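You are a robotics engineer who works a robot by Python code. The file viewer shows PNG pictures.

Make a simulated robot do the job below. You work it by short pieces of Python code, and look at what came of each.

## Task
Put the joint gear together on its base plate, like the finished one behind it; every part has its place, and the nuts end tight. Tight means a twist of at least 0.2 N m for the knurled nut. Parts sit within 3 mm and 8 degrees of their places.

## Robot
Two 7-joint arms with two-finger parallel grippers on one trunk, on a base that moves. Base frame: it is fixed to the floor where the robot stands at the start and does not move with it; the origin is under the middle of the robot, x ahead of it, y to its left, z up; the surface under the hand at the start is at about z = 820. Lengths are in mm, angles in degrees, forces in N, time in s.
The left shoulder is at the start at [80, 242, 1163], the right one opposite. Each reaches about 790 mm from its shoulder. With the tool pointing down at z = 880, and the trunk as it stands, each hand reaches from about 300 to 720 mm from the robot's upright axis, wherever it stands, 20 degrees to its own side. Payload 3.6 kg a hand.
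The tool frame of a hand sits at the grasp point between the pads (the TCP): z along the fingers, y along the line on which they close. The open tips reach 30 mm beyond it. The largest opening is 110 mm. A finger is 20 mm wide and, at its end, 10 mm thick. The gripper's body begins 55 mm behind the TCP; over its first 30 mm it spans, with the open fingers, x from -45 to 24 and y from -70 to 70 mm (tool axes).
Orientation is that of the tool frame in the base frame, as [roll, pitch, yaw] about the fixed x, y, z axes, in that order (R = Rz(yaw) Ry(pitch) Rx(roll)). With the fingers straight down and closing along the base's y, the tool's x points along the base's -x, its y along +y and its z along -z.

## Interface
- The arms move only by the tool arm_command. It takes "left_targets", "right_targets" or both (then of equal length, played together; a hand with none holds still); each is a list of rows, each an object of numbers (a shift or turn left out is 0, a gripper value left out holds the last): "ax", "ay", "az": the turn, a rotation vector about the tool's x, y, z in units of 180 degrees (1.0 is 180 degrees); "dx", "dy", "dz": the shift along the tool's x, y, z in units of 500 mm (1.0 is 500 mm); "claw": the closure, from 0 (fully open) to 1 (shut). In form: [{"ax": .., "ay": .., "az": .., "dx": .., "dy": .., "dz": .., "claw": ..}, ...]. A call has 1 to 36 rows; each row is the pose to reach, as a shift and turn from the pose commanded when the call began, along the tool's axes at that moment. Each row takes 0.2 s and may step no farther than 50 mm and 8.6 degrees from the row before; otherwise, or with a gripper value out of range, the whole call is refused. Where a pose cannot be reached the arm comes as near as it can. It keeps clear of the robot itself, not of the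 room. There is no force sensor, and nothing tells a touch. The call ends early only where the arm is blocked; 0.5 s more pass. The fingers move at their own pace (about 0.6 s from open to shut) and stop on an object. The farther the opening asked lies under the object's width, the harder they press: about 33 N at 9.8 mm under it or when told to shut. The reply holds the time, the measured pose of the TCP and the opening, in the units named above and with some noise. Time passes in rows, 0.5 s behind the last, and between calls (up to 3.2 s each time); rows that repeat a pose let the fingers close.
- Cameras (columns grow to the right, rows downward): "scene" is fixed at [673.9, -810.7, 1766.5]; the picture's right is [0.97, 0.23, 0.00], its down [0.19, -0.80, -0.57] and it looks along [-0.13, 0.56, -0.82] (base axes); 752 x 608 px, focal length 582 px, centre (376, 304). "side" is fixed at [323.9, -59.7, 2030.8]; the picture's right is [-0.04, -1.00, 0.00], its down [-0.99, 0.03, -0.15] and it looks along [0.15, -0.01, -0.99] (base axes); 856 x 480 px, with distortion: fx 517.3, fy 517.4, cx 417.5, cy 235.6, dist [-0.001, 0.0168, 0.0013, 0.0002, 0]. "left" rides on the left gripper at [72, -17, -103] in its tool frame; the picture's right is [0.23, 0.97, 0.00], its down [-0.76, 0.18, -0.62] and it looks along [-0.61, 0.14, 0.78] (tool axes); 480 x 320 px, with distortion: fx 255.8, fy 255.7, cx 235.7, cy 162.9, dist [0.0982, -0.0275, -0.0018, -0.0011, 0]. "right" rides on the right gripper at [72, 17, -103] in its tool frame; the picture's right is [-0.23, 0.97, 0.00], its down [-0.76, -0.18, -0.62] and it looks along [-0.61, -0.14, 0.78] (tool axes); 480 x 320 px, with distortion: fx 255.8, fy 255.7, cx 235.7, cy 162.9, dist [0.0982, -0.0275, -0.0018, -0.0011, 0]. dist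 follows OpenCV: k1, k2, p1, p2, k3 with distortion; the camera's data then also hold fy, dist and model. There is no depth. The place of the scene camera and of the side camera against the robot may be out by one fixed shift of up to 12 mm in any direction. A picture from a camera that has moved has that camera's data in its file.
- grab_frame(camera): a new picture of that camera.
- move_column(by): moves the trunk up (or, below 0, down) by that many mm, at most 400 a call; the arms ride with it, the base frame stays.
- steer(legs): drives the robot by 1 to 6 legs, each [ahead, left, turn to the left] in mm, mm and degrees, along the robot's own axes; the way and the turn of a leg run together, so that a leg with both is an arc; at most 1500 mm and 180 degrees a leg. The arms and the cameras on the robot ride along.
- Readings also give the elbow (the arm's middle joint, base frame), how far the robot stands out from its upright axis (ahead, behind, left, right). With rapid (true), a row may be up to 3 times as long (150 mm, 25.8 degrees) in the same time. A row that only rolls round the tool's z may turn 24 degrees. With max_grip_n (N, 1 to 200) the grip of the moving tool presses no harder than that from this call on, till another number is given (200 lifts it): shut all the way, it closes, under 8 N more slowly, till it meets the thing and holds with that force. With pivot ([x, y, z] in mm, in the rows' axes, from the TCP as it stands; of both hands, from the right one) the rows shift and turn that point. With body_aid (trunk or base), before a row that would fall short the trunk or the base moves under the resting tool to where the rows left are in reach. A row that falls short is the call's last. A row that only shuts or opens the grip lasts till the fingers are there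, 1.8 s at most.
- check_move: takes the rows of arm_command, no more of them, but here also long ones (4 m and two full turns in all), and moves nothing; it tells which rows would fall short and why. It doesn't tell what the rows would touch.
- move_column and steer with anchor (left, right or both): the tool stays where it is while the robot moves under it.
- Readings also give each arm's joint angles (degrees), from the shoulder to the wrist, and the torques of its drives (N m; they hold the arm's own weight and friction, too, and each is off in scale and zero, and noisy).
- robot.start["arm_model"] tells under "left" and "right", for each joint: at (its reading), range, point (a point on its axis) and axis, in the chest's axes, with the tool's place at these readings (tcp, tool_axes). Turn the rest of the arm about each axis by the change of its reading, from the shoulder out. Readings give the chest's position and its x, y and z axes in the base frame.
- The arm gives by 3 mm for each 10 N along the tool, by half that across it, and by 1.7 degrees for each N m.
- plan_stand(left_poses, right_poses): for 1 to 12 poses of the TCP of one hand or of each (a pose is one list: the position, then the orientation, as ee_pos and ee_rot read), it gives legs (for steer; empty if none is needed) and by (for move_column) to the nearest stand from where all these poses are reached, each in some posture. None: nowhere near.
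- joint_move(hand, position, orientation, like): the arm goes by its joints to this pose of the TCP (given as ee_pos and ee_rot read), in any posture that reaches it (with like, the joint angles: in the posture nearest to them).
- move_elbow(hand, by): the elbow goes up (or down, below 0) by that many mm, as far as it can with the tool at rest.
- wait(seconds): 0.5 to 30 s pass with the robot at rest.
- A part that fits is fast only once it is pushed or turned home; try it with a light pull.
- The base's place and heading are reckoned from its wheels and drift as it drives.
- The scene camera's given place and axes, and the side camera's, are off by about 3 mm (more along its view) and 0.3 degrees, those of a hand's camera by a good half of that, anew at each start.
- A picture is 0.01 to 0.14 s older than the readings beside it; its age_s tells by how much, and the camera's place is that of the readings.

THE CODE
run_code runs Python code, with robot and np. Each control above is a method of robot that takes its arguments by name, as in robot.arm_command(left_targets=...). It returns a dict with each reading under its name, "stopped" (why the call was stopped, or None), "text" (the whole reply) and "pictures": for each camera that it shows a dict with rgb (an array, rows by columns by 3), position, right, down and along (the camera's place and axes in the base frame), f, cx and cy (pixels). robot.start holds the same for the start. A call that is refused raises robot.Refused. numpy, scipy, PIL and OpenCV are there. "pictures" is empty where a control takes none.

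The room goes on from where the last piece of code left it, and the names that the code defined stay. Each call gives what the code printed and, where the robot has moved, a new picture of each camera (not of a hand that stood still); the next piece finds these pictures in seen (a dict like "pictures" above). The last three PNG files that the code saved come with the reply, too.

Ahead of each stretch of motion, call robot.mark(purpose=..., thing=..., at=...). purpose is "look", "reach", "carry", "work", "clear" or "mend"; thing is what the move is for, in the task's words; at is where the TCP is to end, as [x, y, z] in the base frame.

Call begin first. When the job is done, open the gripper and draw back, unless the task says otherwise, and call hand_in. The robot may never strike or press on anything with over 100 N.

Request:
begin()

```text
The code runs in /workdir/runs/start0.
clock: 0.0
left_ee_pos: [466.8, 89.0, 1186.9]
left_ee_rot: [179.9, -0.1, -179.9]
left_gripper_width: 109.9
left_joint angles: [134.5, 23.1, -98.1, 89.2, 162.2, -119.0, 106.0]
left_joint torques: [12.54, -0.3, 6.23, -2.41, 0.0, 0.02, 0.05]
left_elbow: [325.1, 337.5, 1329.9]
right_ee_pos: [343.4, -227.2, 1180.0]
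right_ee_rot: [-180.0, 0.1, -180.0]
right_gripper_width: 109.9
right_joint angles: [127.7, 55.0, -78.3, 123.6, -108.9, 138.8, -157.0]
right_joint torques: [10.01, -3.26, 4.75, -2.79, 0.0, -0.03, -0.08]
right_elbow: [254.2, -480.6, 1262.6]
trunk travel left (down, up): [-280.0, 483.0]
robot x, y, heading: [-2.0, -0.9, -0.2]
stands out: [522.0, 270.0, 404.0, 547.0]
chest position: [60.0, 0.1, 1166.5]
chest axes: [[0.986, 0.0, -0.1667], [0.0, 1.0, 0.0001], [0.1667, -0.0001, 0.986]]
at 0 s; pictures: scene, right, left, side
```

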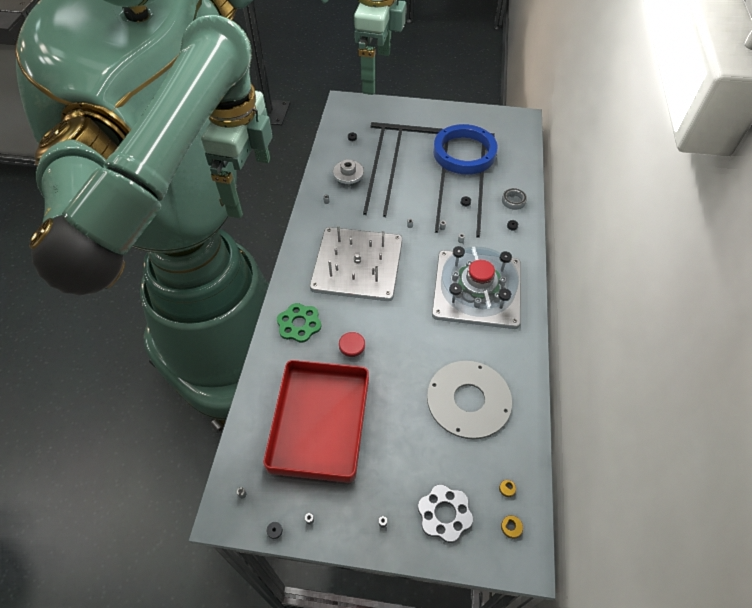

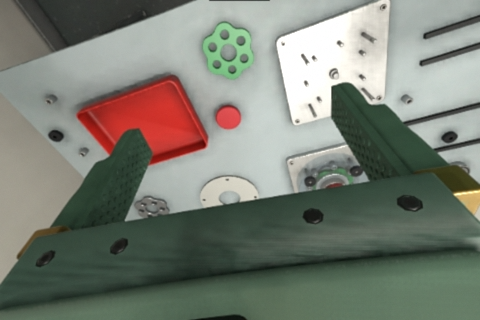

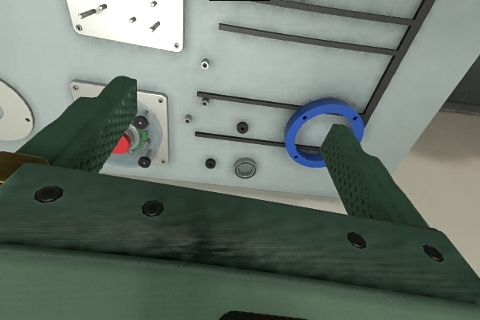

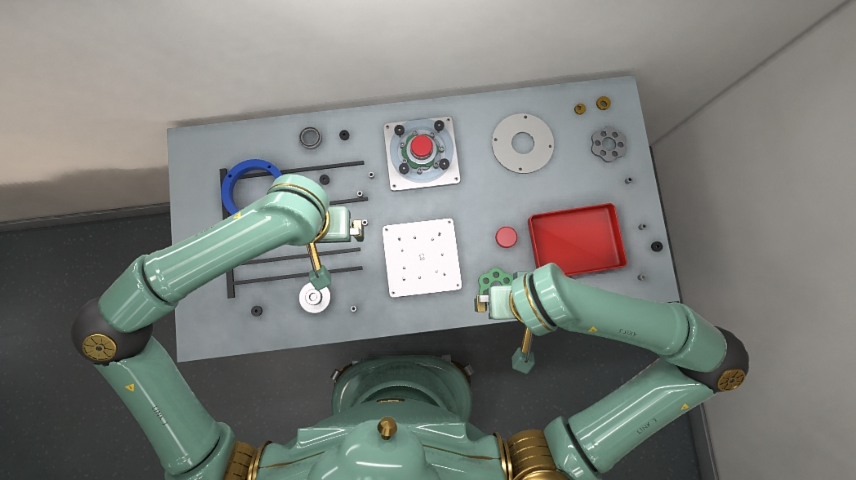

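```python
import numpy as np, cv2, os
from PIL import Image
print(os.getcwd())
print(robot.start.keys())
P=robot.start['pictures']
for k,v in P.items():
    print(k,{a:(b if a!='rgb' else b.shape) for a,b in v.items()})
print(robot.start['arm_model'])
print(robot.start['text'])
def crop(img,x0,y0,x1,y1,s,name):
    c=img[y0:y1,x0:x1]
    c=cv2.resize(c,None,fx=s,fy=s,interpolation=cv2.INTER_CUBIC)
    Image.fromarray(c).save(name)
crop(P['scene']['rgb'],290,200,550,350,5,'a.png')
crop(P['scene']['rgb'],300,100,550,260,5,'b.png')
crop(P['scene']['rgb'],210,340,550,560,4,'c.png')
```

```text
/workdir/runs/start0
dict_keys(['stopped', 'text', 'clock', 'left_ee_pos', 'left_ee_rot', 'left_gripper_width', 'left_joint angles', 'left_joint torques', 'left_elbow', 'right_ee_pos', 'right_ee_rot', 'right_gripper_width', 'right_joint angles', 'right_joint torques', 'right_elbow', 'trunk travel left (down, up)', 'robot x, y, heading', 'stands out', 'chest position', 'chest axes', 'pictures', 'arm_model'])
scene {'position': array([ 673.9, -810.7, 1766.5]), 'right': array([0.9739, 0.2272, 0.    ]), 'down': array([ 0.186 , -0.7975, -0.5739]), 'along': array([-0.1304,  0.5589, -0.8189]), 'f': 582.4, 'cx': 376.0, 'cy': 304.0, 'age_s': 0.047, 'rgb': (608, 752, 3)}
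right {'position': array([ 272.5, -209.6, 1281.5]), 'right': array([ 2.266e-01,  9.740e-01, -3.000e-04]), 'down': array([ 0.762 , -0.1771,  0.623 ]), 'along': array([ 0.6067, -0.1414, -0.7823]), 'f': 255.8, 'cx': 235.7, 'cy': 162.9, 'fy': 255.7, 'dist': array([ 0.0982, -0.0275, -0.0018, -0.0011,  0.    ]), 'model': 'radial', 'age_s': 0.03, 'rgb': (320, 480, 3)}
left {'position': array([ 394.1,   71.4, 1290.2]), 'right': array([-0.2278,  0.9737, -0.0011]), 'down': array([0.7611, 0.1787, 0.6237]), 'along': array([ 0.6074,  0.1412, -0.7817]), 'f': 255.8, 'cx': 235.7, 'cy': 162.9, 'fy': 255.7, 'dist': array([ 0.0982, -0.0275, -0.0018, -0.0011,  0.    ]), 'model': 'radial', 'age_s': 0.032, 'rgb': (320, 480, 3)}
side {'position': array([ 323.9,  -59.7, 2030.8]), 'right': array([-0.0351, -0.9994,  0.    ]), 'down': array([-0.9876,  0.0346, -0.1529]), 'along': array([ 0.1528, -0.0054, -0.9882]), 'f': 517.3, 'cx': 417.5, 'cy': 235.6, 'fy': 517.4, 'dist': array([-0.001 ,  0.0168,  0.0013,  0.0002,  0.    ]), 'model': 'radial', 'age_s': 0.028, 'rgb': (480, 856, 3)}
{'left': {'at': [134.46, 23.1, -98.12, 89.2, 162.2, -119.01, 106.02], 'range': [[-66.0, 170.0], [-23.0, 147.0], [-147.0, 147.0], [2.0, 144.0], [-164.0, 164.0], [-164.0, 164.0], [-172.0, 172.0]], 'point': [[19.3, 173.8, 0.2], [19.3, 241.8, 0.2], [80.8, 278.5, 60.5], [235.0, 337.7, 206.3], [289.5, 266.1, 241.6], [364.9, 88.9, 277.0], [374.1, 88.9, 222.8]], 'axis': [[0.0, -1.0, 0.0001], [-0.7008, 0.0001, 0.7133], [-0.6561, -0.3924, -0.6446], [0.6543, 0.1298, -0.745], [-0.3852, 0.905, -0.1805], [-0.9043, 0.2384, 0.354], [-0.167, 0.0002, 0.986]], 'slides': [False, False, False, False, False, False, False], 'tcp': [396.7, 88.8, 89.7], 'tool_axes': [[-0.986, -0.0009, -0.167], [-0.0009, 1.0, -0.0004], [0.167, -0.0002, -0.986]]},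 'right': {'at': [127.69, 54.97, -78.33, 123.62, -108.86, 138.75, -157.01], 'range': [[-66.0, 170.0], [-23.0, 147.0], [-147.0, 147.0], [2.0, 144.0], [-164.0, 164.0], [-164.0, 164.0], [-172.0, 172.0]], 'point': [[19.3, -173.6, 0.2], [19.3, -241.6, 0.2], [61.8, -318.3, 33.1], [175.9, -480.7, 128.8], [211.1, -406.6, 179.8], [245.2, -226.1, 247.8], [254.3, -226.1, 193.6]], 'axis': [[0.0, -1.0, 0.0001], [0.6119, -0.0001, -0.791], [0.454, -0.8189, 0.3513], [-0.7302, -0.116, 0.6733], [0.1737, 0.9215, 0.3473], [-0.2502, 0.7971, -0.5497], [0.1666, -0.0001, -0.986]], 'slides': [False, False, False, False, False, False, False], 'tcp': [276.8, -226.1, 60.5], 'tool_axes': [[-0.986, -0.0001, -0.1666], [-0.0001, 1.0, -0.0002], [0.1666, -0.0001, -0.986]]}}
clock: 0.0
left_ee_pos: [466.8, 89.0, 1186.9]
left_ee_rot: [179.9, -0.1, -179.9]
left_gripper_width: 109.9
left_joint angles: [134.5, 23.1, -98.1, 89.2, 162.2, -119.0, 106.0]
left_joint torques: [12.54, -0.3, 6.23, -2.41, 0.0, 0.02, 0.05]
left_elbow: [325.1, 337.5, 1329.9]
right_ee_pos: [343.4, -227.2, 1180.0]
right_ee_rot: [-180.0, 0.1, -180.0]
right_gripper_width: 109.9
right_joint angles: [127.7, 55.0, -78.3, 123.6, -108.9, 138.8, -157.0]
right_joint torques: [10.01, -3.26, 4.75, -2.79, 0.0, -0.03, -0.08]
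right_elbow: [254.2, -480.6, 1262.6]
trunk travel left (down, up): [-280.0, 483.0]
robot x, y, heading: [-2.0, -0.9, -0.2]
stands out: [522.0, 270.0, 404.0, 547.0]
chest position: [60.0, 0.1, 1166.5]
chest axes: [[0.986, 0.0, -0.1667], [0.0, 1.0, 0.0001], [0.1667, -0.0001, 0.986]]
at 0 s; pictures: a.png, b.png, c.png
```

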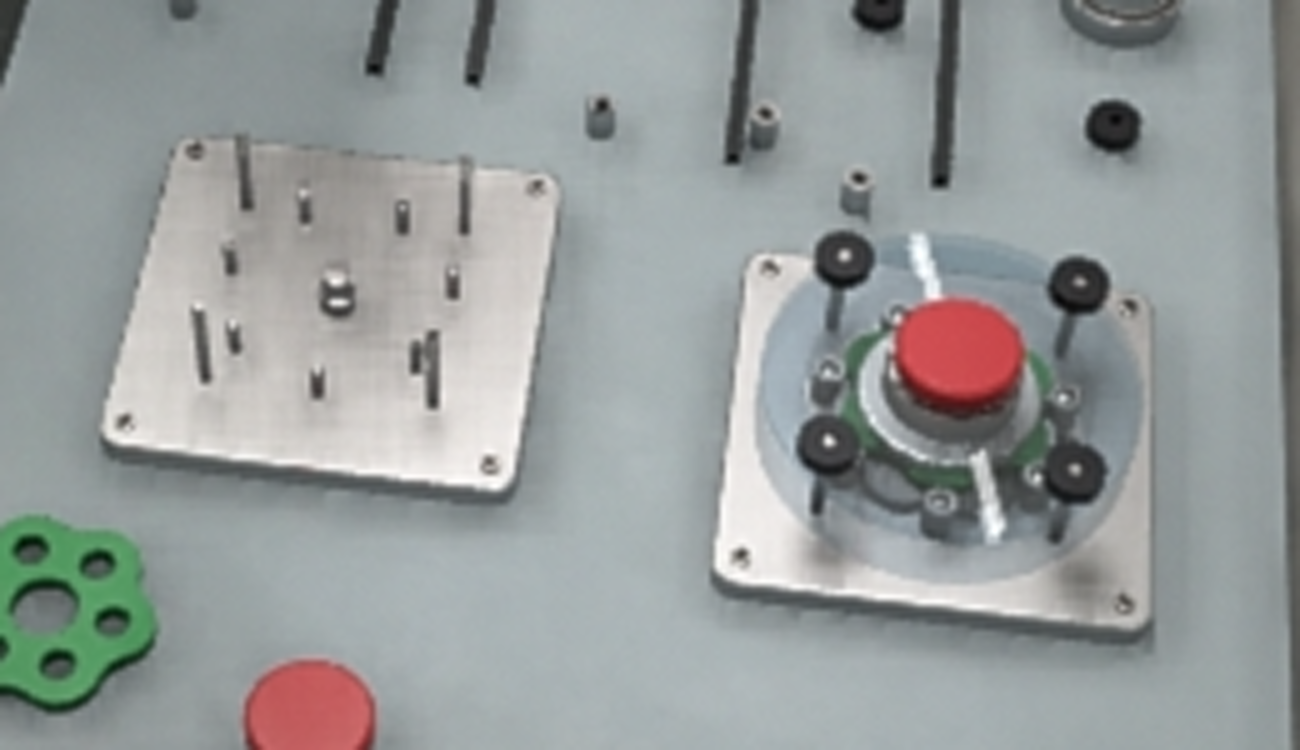

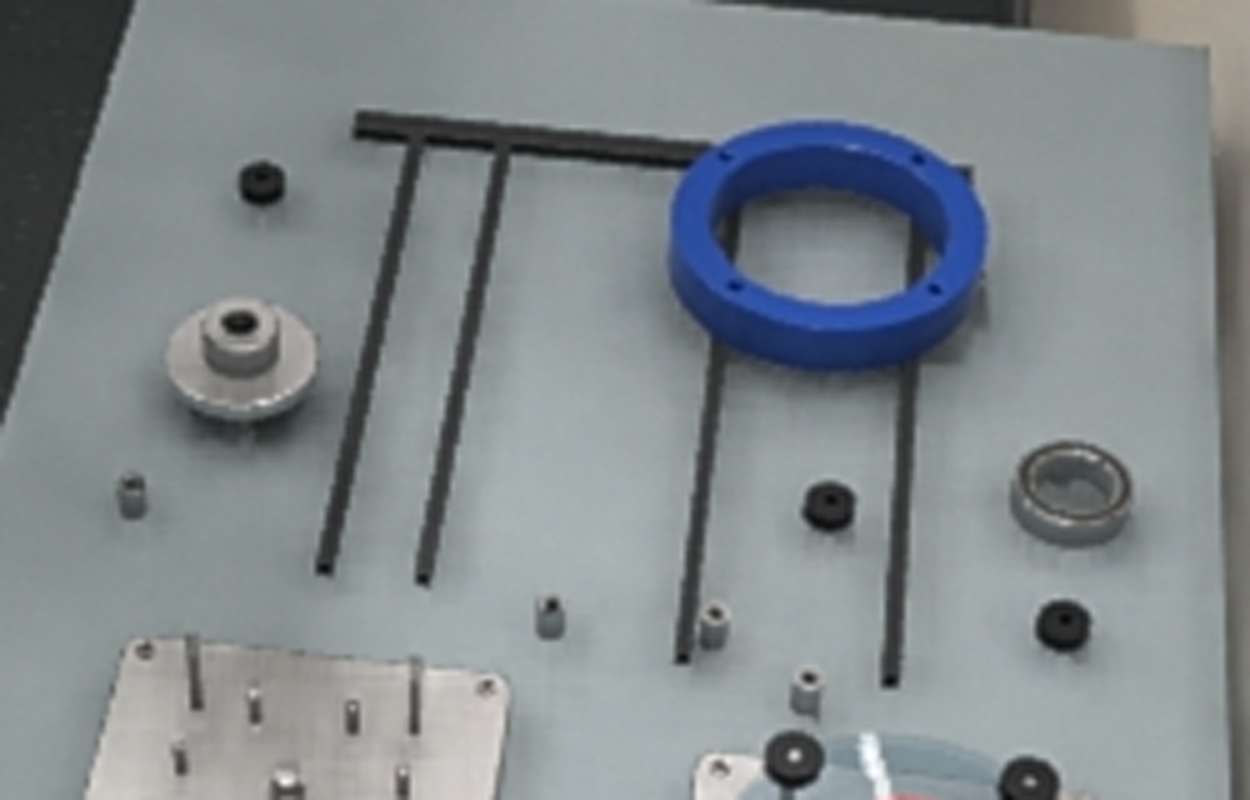

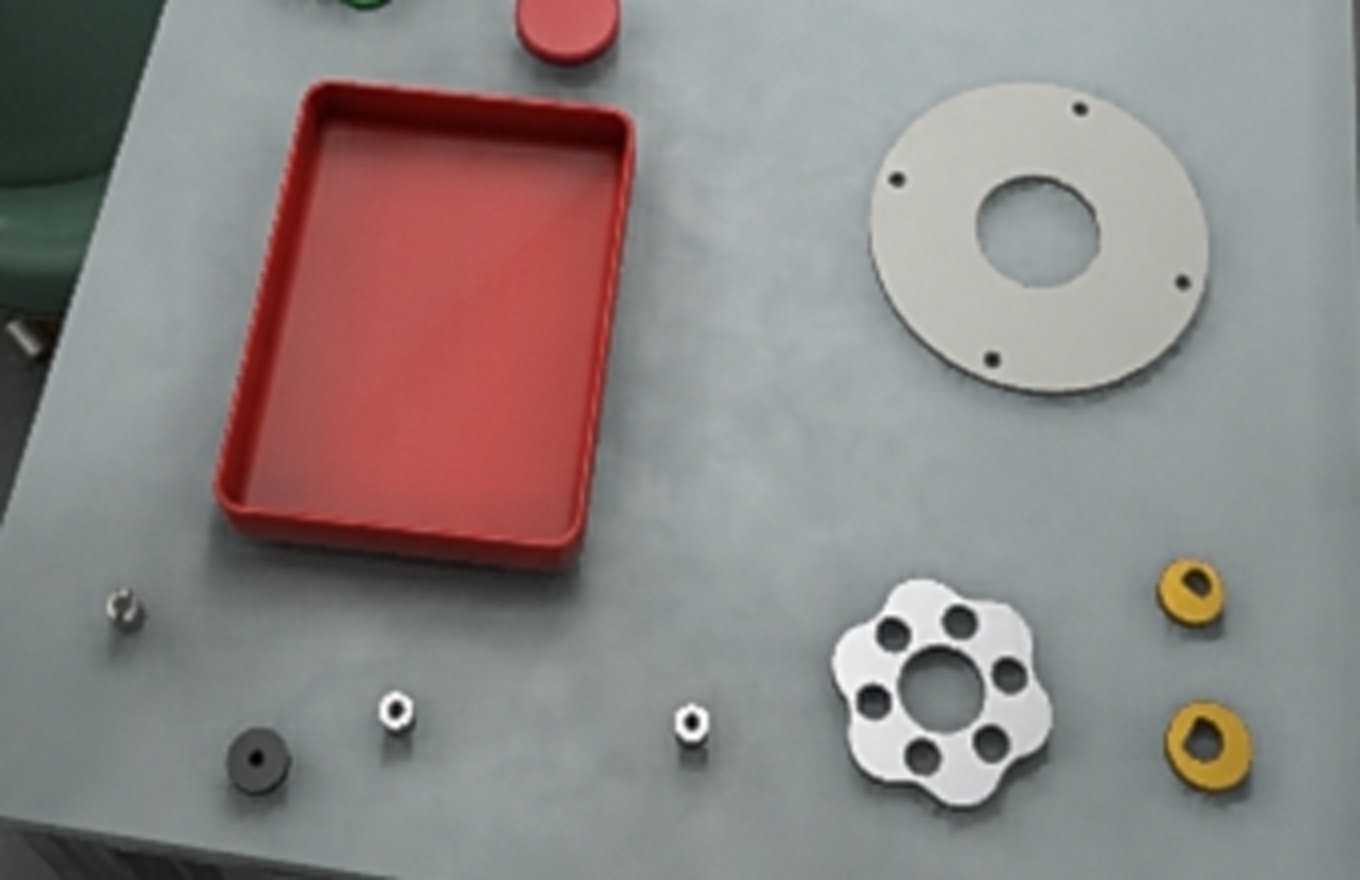

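```python
def avg(cam,n=8):
    L=[];d=None
    for i in range(n):
        r=robot.grab_frame(camera=cam); d=r['pictures'][cam]; L.append(d['rgb'].astype(np.float32))
    d=dict(d); d['rgb']=np.clip(np.mean(L,0)+.5,0,255).astype(np.uint8); d['f32']=np.mean(L,0)
    return d,r
S0,r=avg('scene'); print(r['clock'])
T0,r=avg('side'); print(r['clock'])
L0,r=avg('left'); R0,r=avg('right'); print(r['text'])
def crop(img,x0,y0,x1,y1,s,name):
    c=img[y0:y1,x0:x1]
    c=cv2.resize(c,None,fx=s,fy=s,interpolation=cv2.INTER_LANCZOS4)
    Image.fromarray(c).save(name)
crop(S0['rgb'],425,235,535,335,10,'a.png')
crop(T0['rgb'],375,105,470,200,11,'b.png')
crop(S0['rgb'],300,215,410,310,11,'c.png')
```

```text
Traceback (most recent call last):
  File "code2", line 8, in <module>
    S0,r=avg('scene'); print(r['clock'])
                             ~^^^^^^^^^
KeyError: 'clock'
at 0 s; pictures: none, as the robot has not moved
```

```python
S0,r=avg('scene'); print(r.keys(), r['text'])
T0,r=avg('side')
L0,r=avg('left'); R0,r=avg('right'); print(r['text'])
def crop(img,x0,y0,x1,y1,s,name):
    c=img[y0:y1,x0:x1]
    c=cv2.resize(c,None,fx=s,fy=s,interpolation=cv2.INTER_LANCZOS4)
    Image.fromarray(c).save(name)
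crop(S0['rgb'],425,235,535,335,10,'a.png')
crop(T0['rgb'],375,105,470,200,11,'b.png')
crop(S0['rgb'],300,215,410,310,11,'c.png')
```

```text
dict_keys(['stopped', 'text', 'taken', 'pictures']) taken
taken
at 0 s; pictures: a.png, b.png, c.png
```

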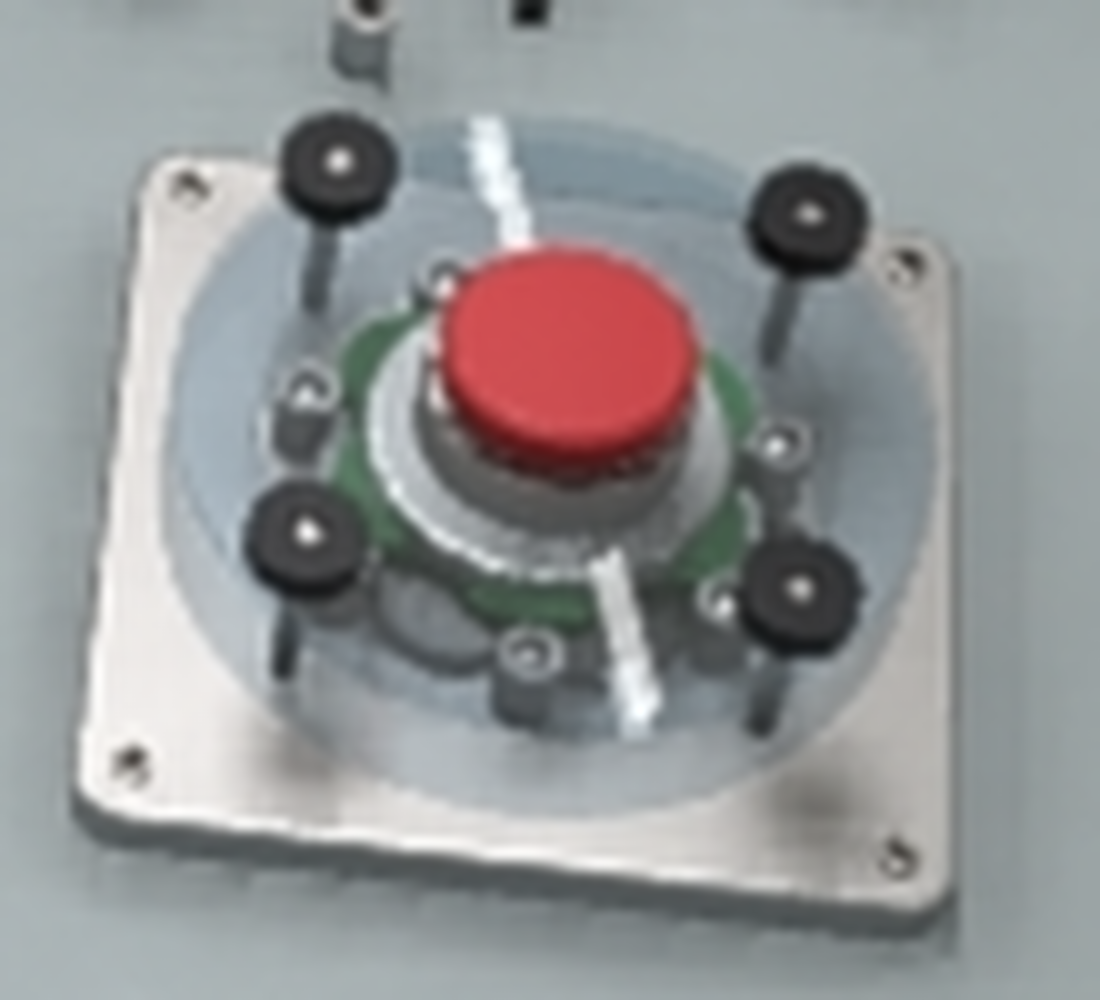

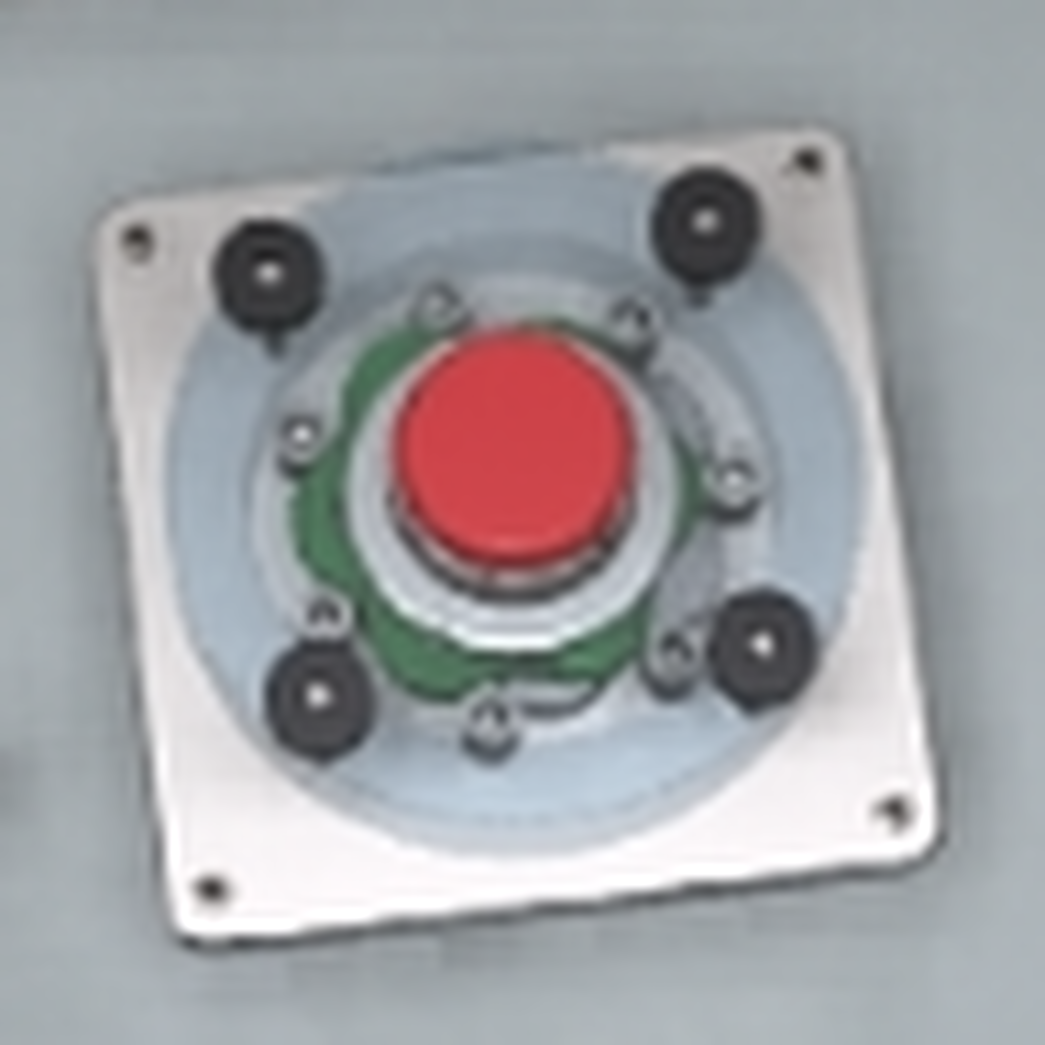

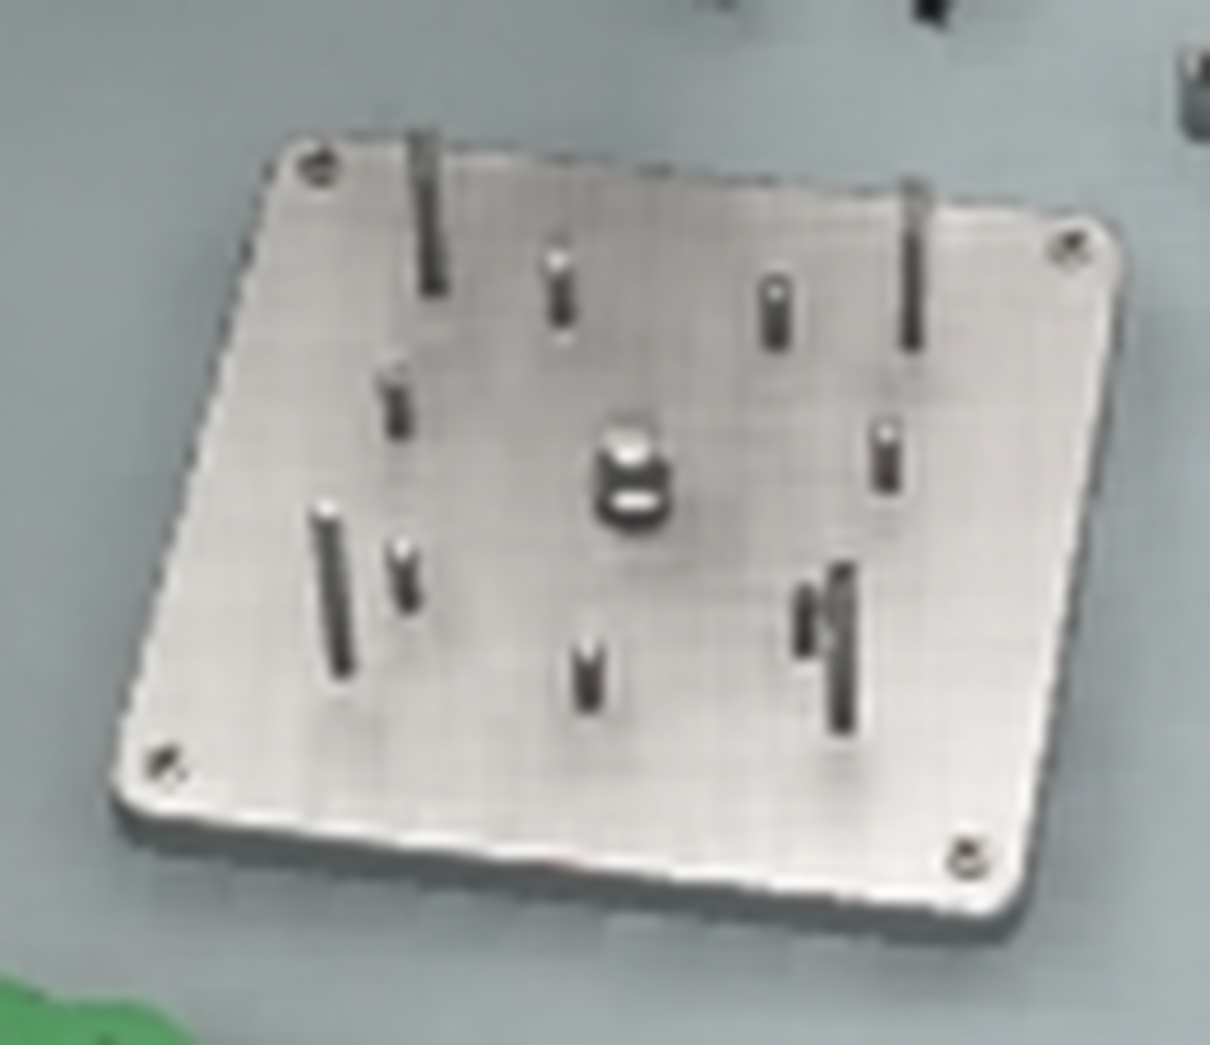

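```python
crop(T0['rgb'],470,80,680,300,6,'a.png')
crop(T0['rgb'],210,110,470,330,5,'b.png')
crop(R0['rgb'],180,0,420,210,5,'c.png')
```

```text
at 0 s; pictures: a.png, b.png, c.png
```

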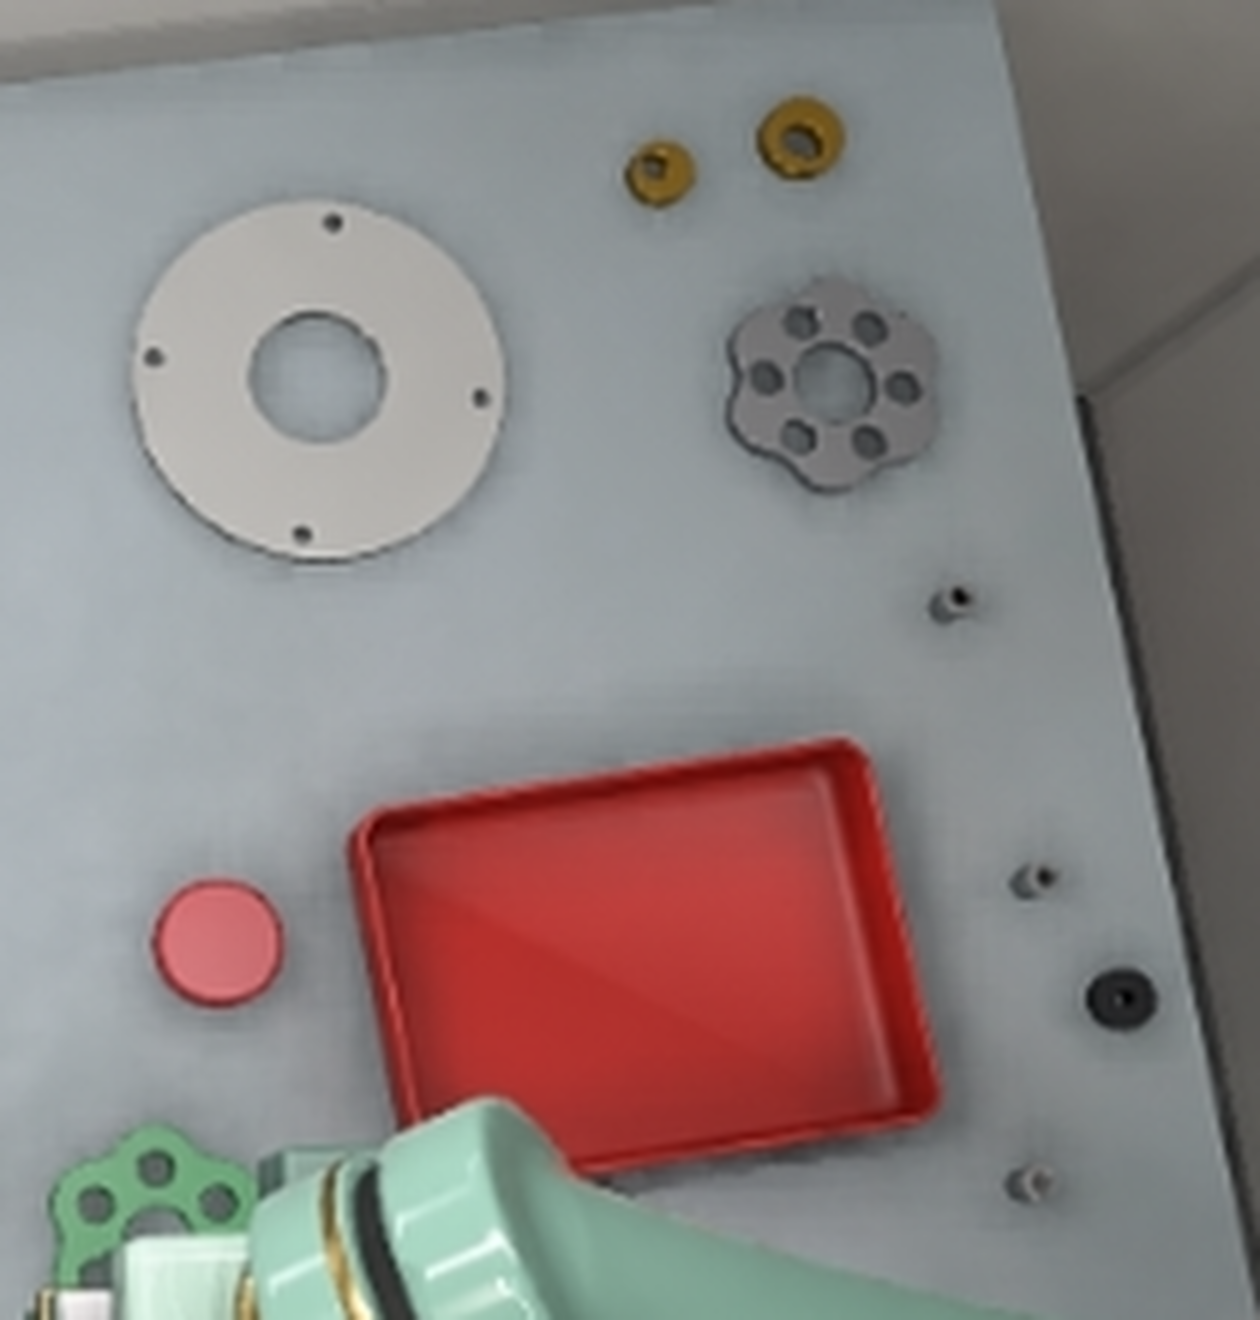

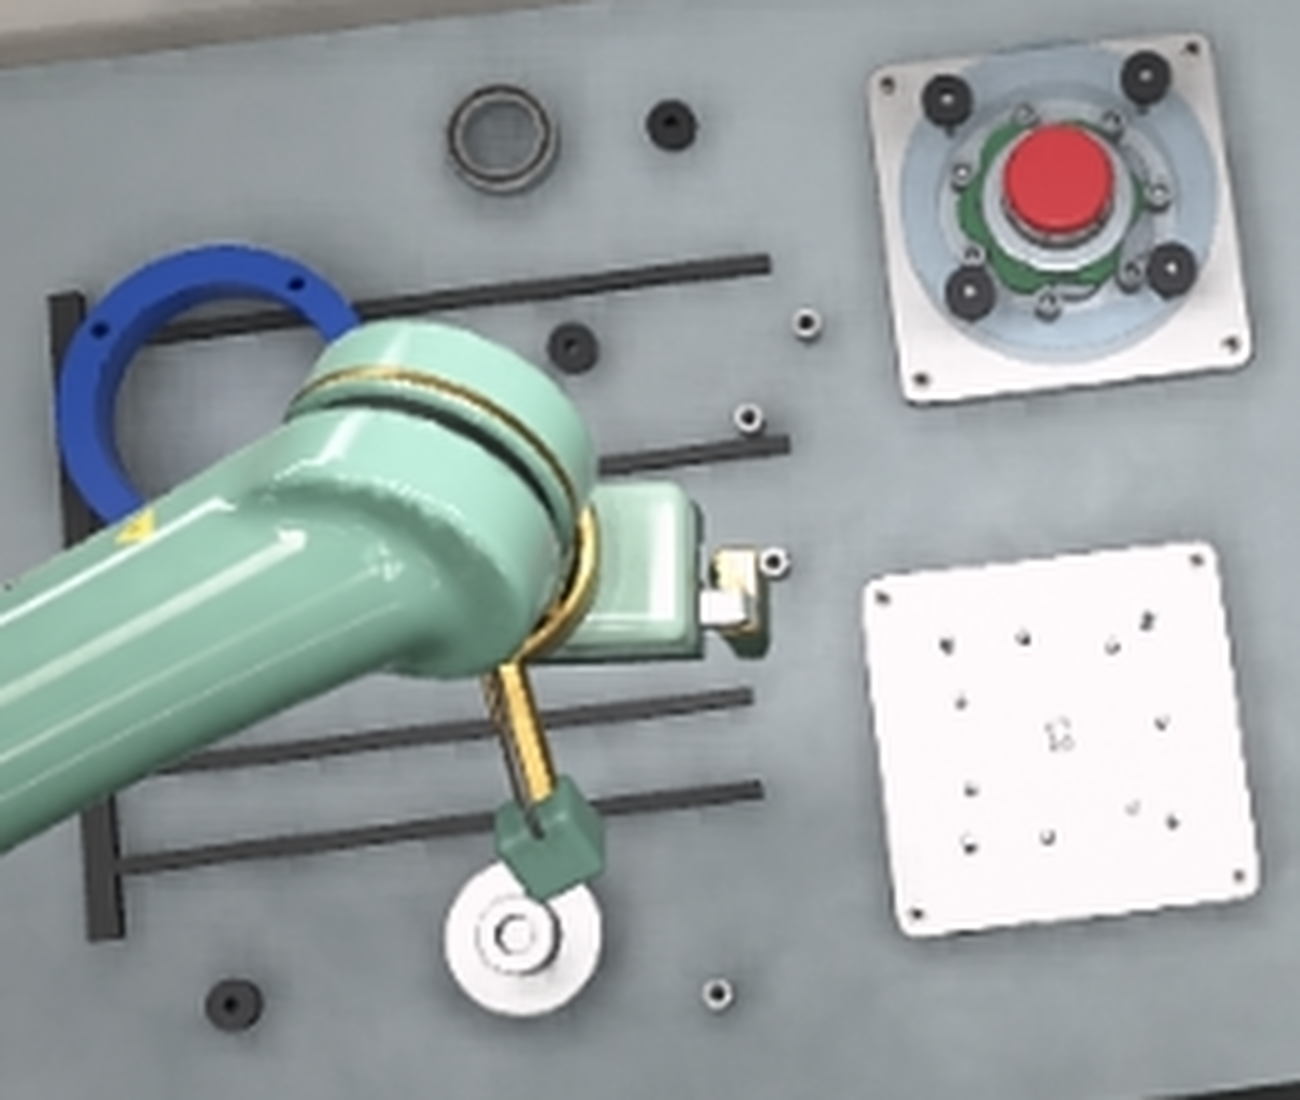

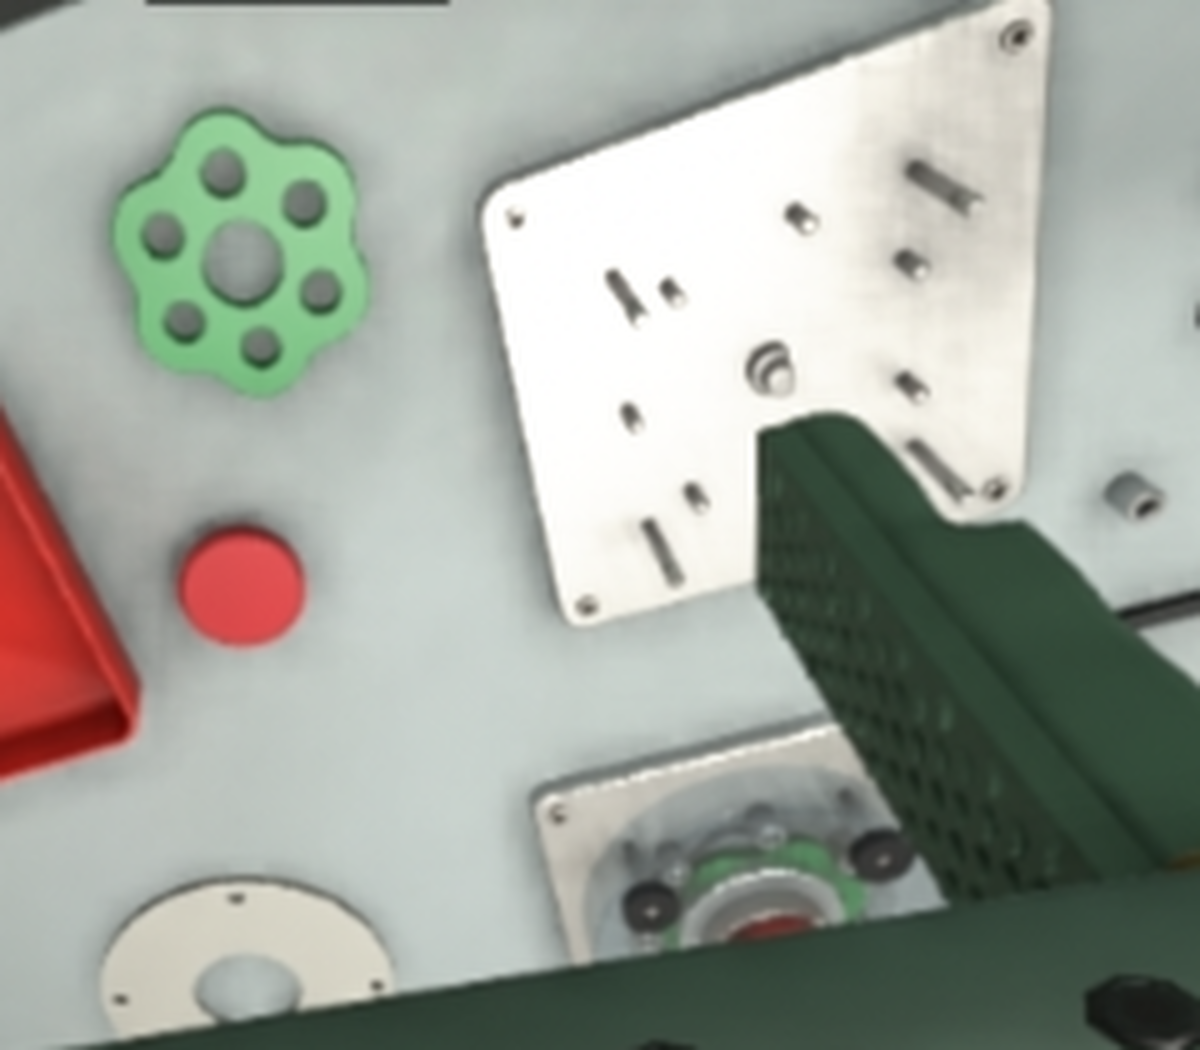

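```python
crop(L0['rgb'],60,0,380,200,4,'a.png')
crop(S0['rgb'],410,470,540,550,9,'b.png')
crop(S0['rgb'],225,475,325,545,11,'c.png')
```

```text
at 0 s; pictures: a.png, b.png, c.png
```

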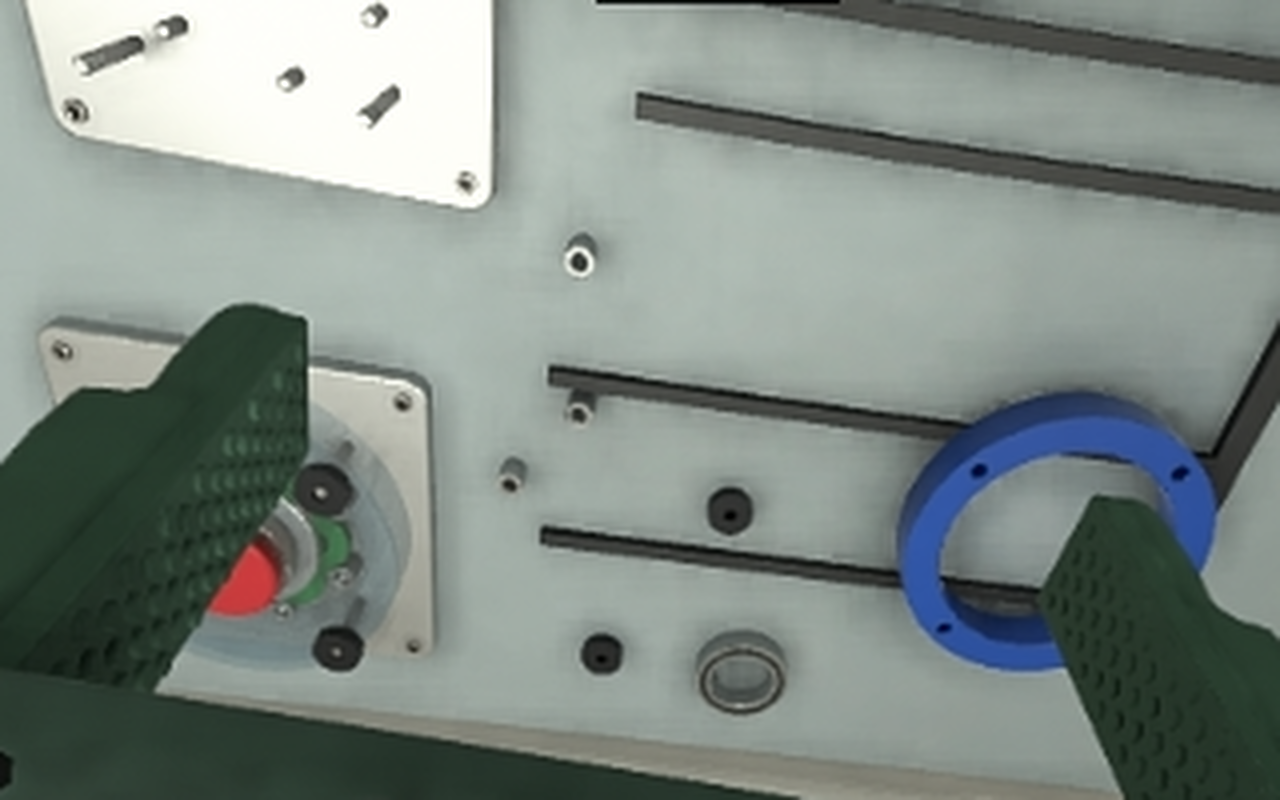

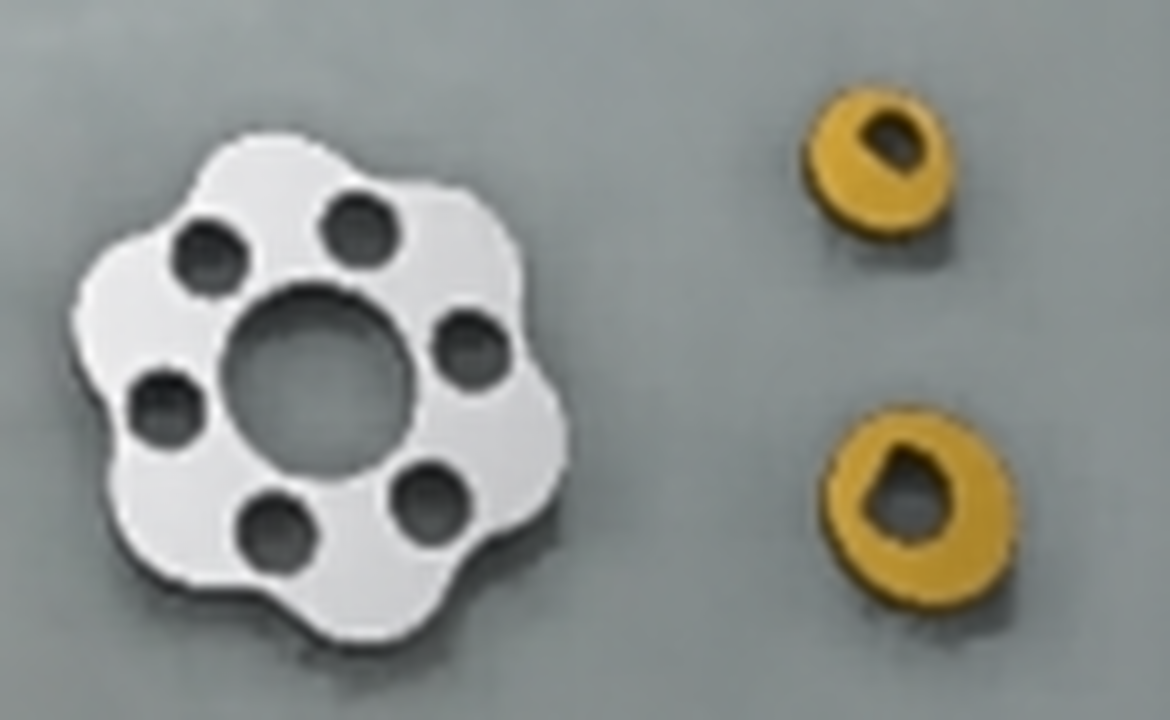

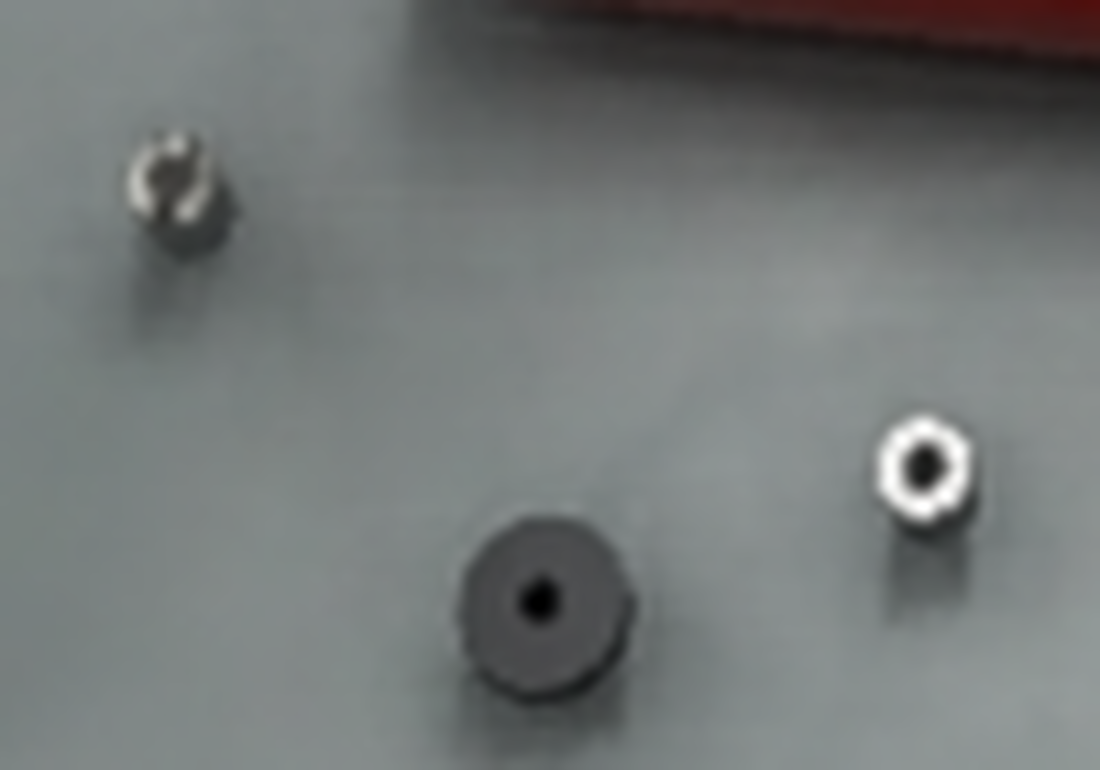

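```python
from scipy.spatial.transform import Rotation as Rot
from scipy.optimize import least_squares
for cam in ['left','right']:
    A=[]
    for i in range(12):
        d=robot.grab_frame(camera=cam)['pictures'][cam]
        A.append(np.r_[d['position'],d['right'],d['along'],d['age_s']])
    A=np.array(A); print(cam,A.mean(0).round(4),A.std(0).round(4))
print([m for m in dir(robot) if not m.startswith('_')])
r=robot.check_move(right_targets=[{'dz':0.2}]); print(r)
```

```text
left [ 3.9410e+02  7.1400e+01  1.2902e+03 -2.2780e-01  9.7370e-01 -1.1000e-03
  6.0740e-01  1.4120e-01 -7.8170e-01  3.2000e-02] [0. 0. 0. 0. 0. 0. 0. 0. 0. 0.]
right [ 2.7250e+02 -2.0960e+02  1.2815e+03  2.2660e-01  9.7400e-01 -3.0000e-04
  6.0670e-01 -1.4140e-01 -7.8230e-01  3.0000e-02] [0. 0. 0. 0. 0. 0. 0. 0. 0. 0.]
['Refused', 'start']
{'stopped': None, 'text': 'every row is in reach', 'every row is in reach': '', 'pictures': {}}
at 0 s; pictures: scene, side
```

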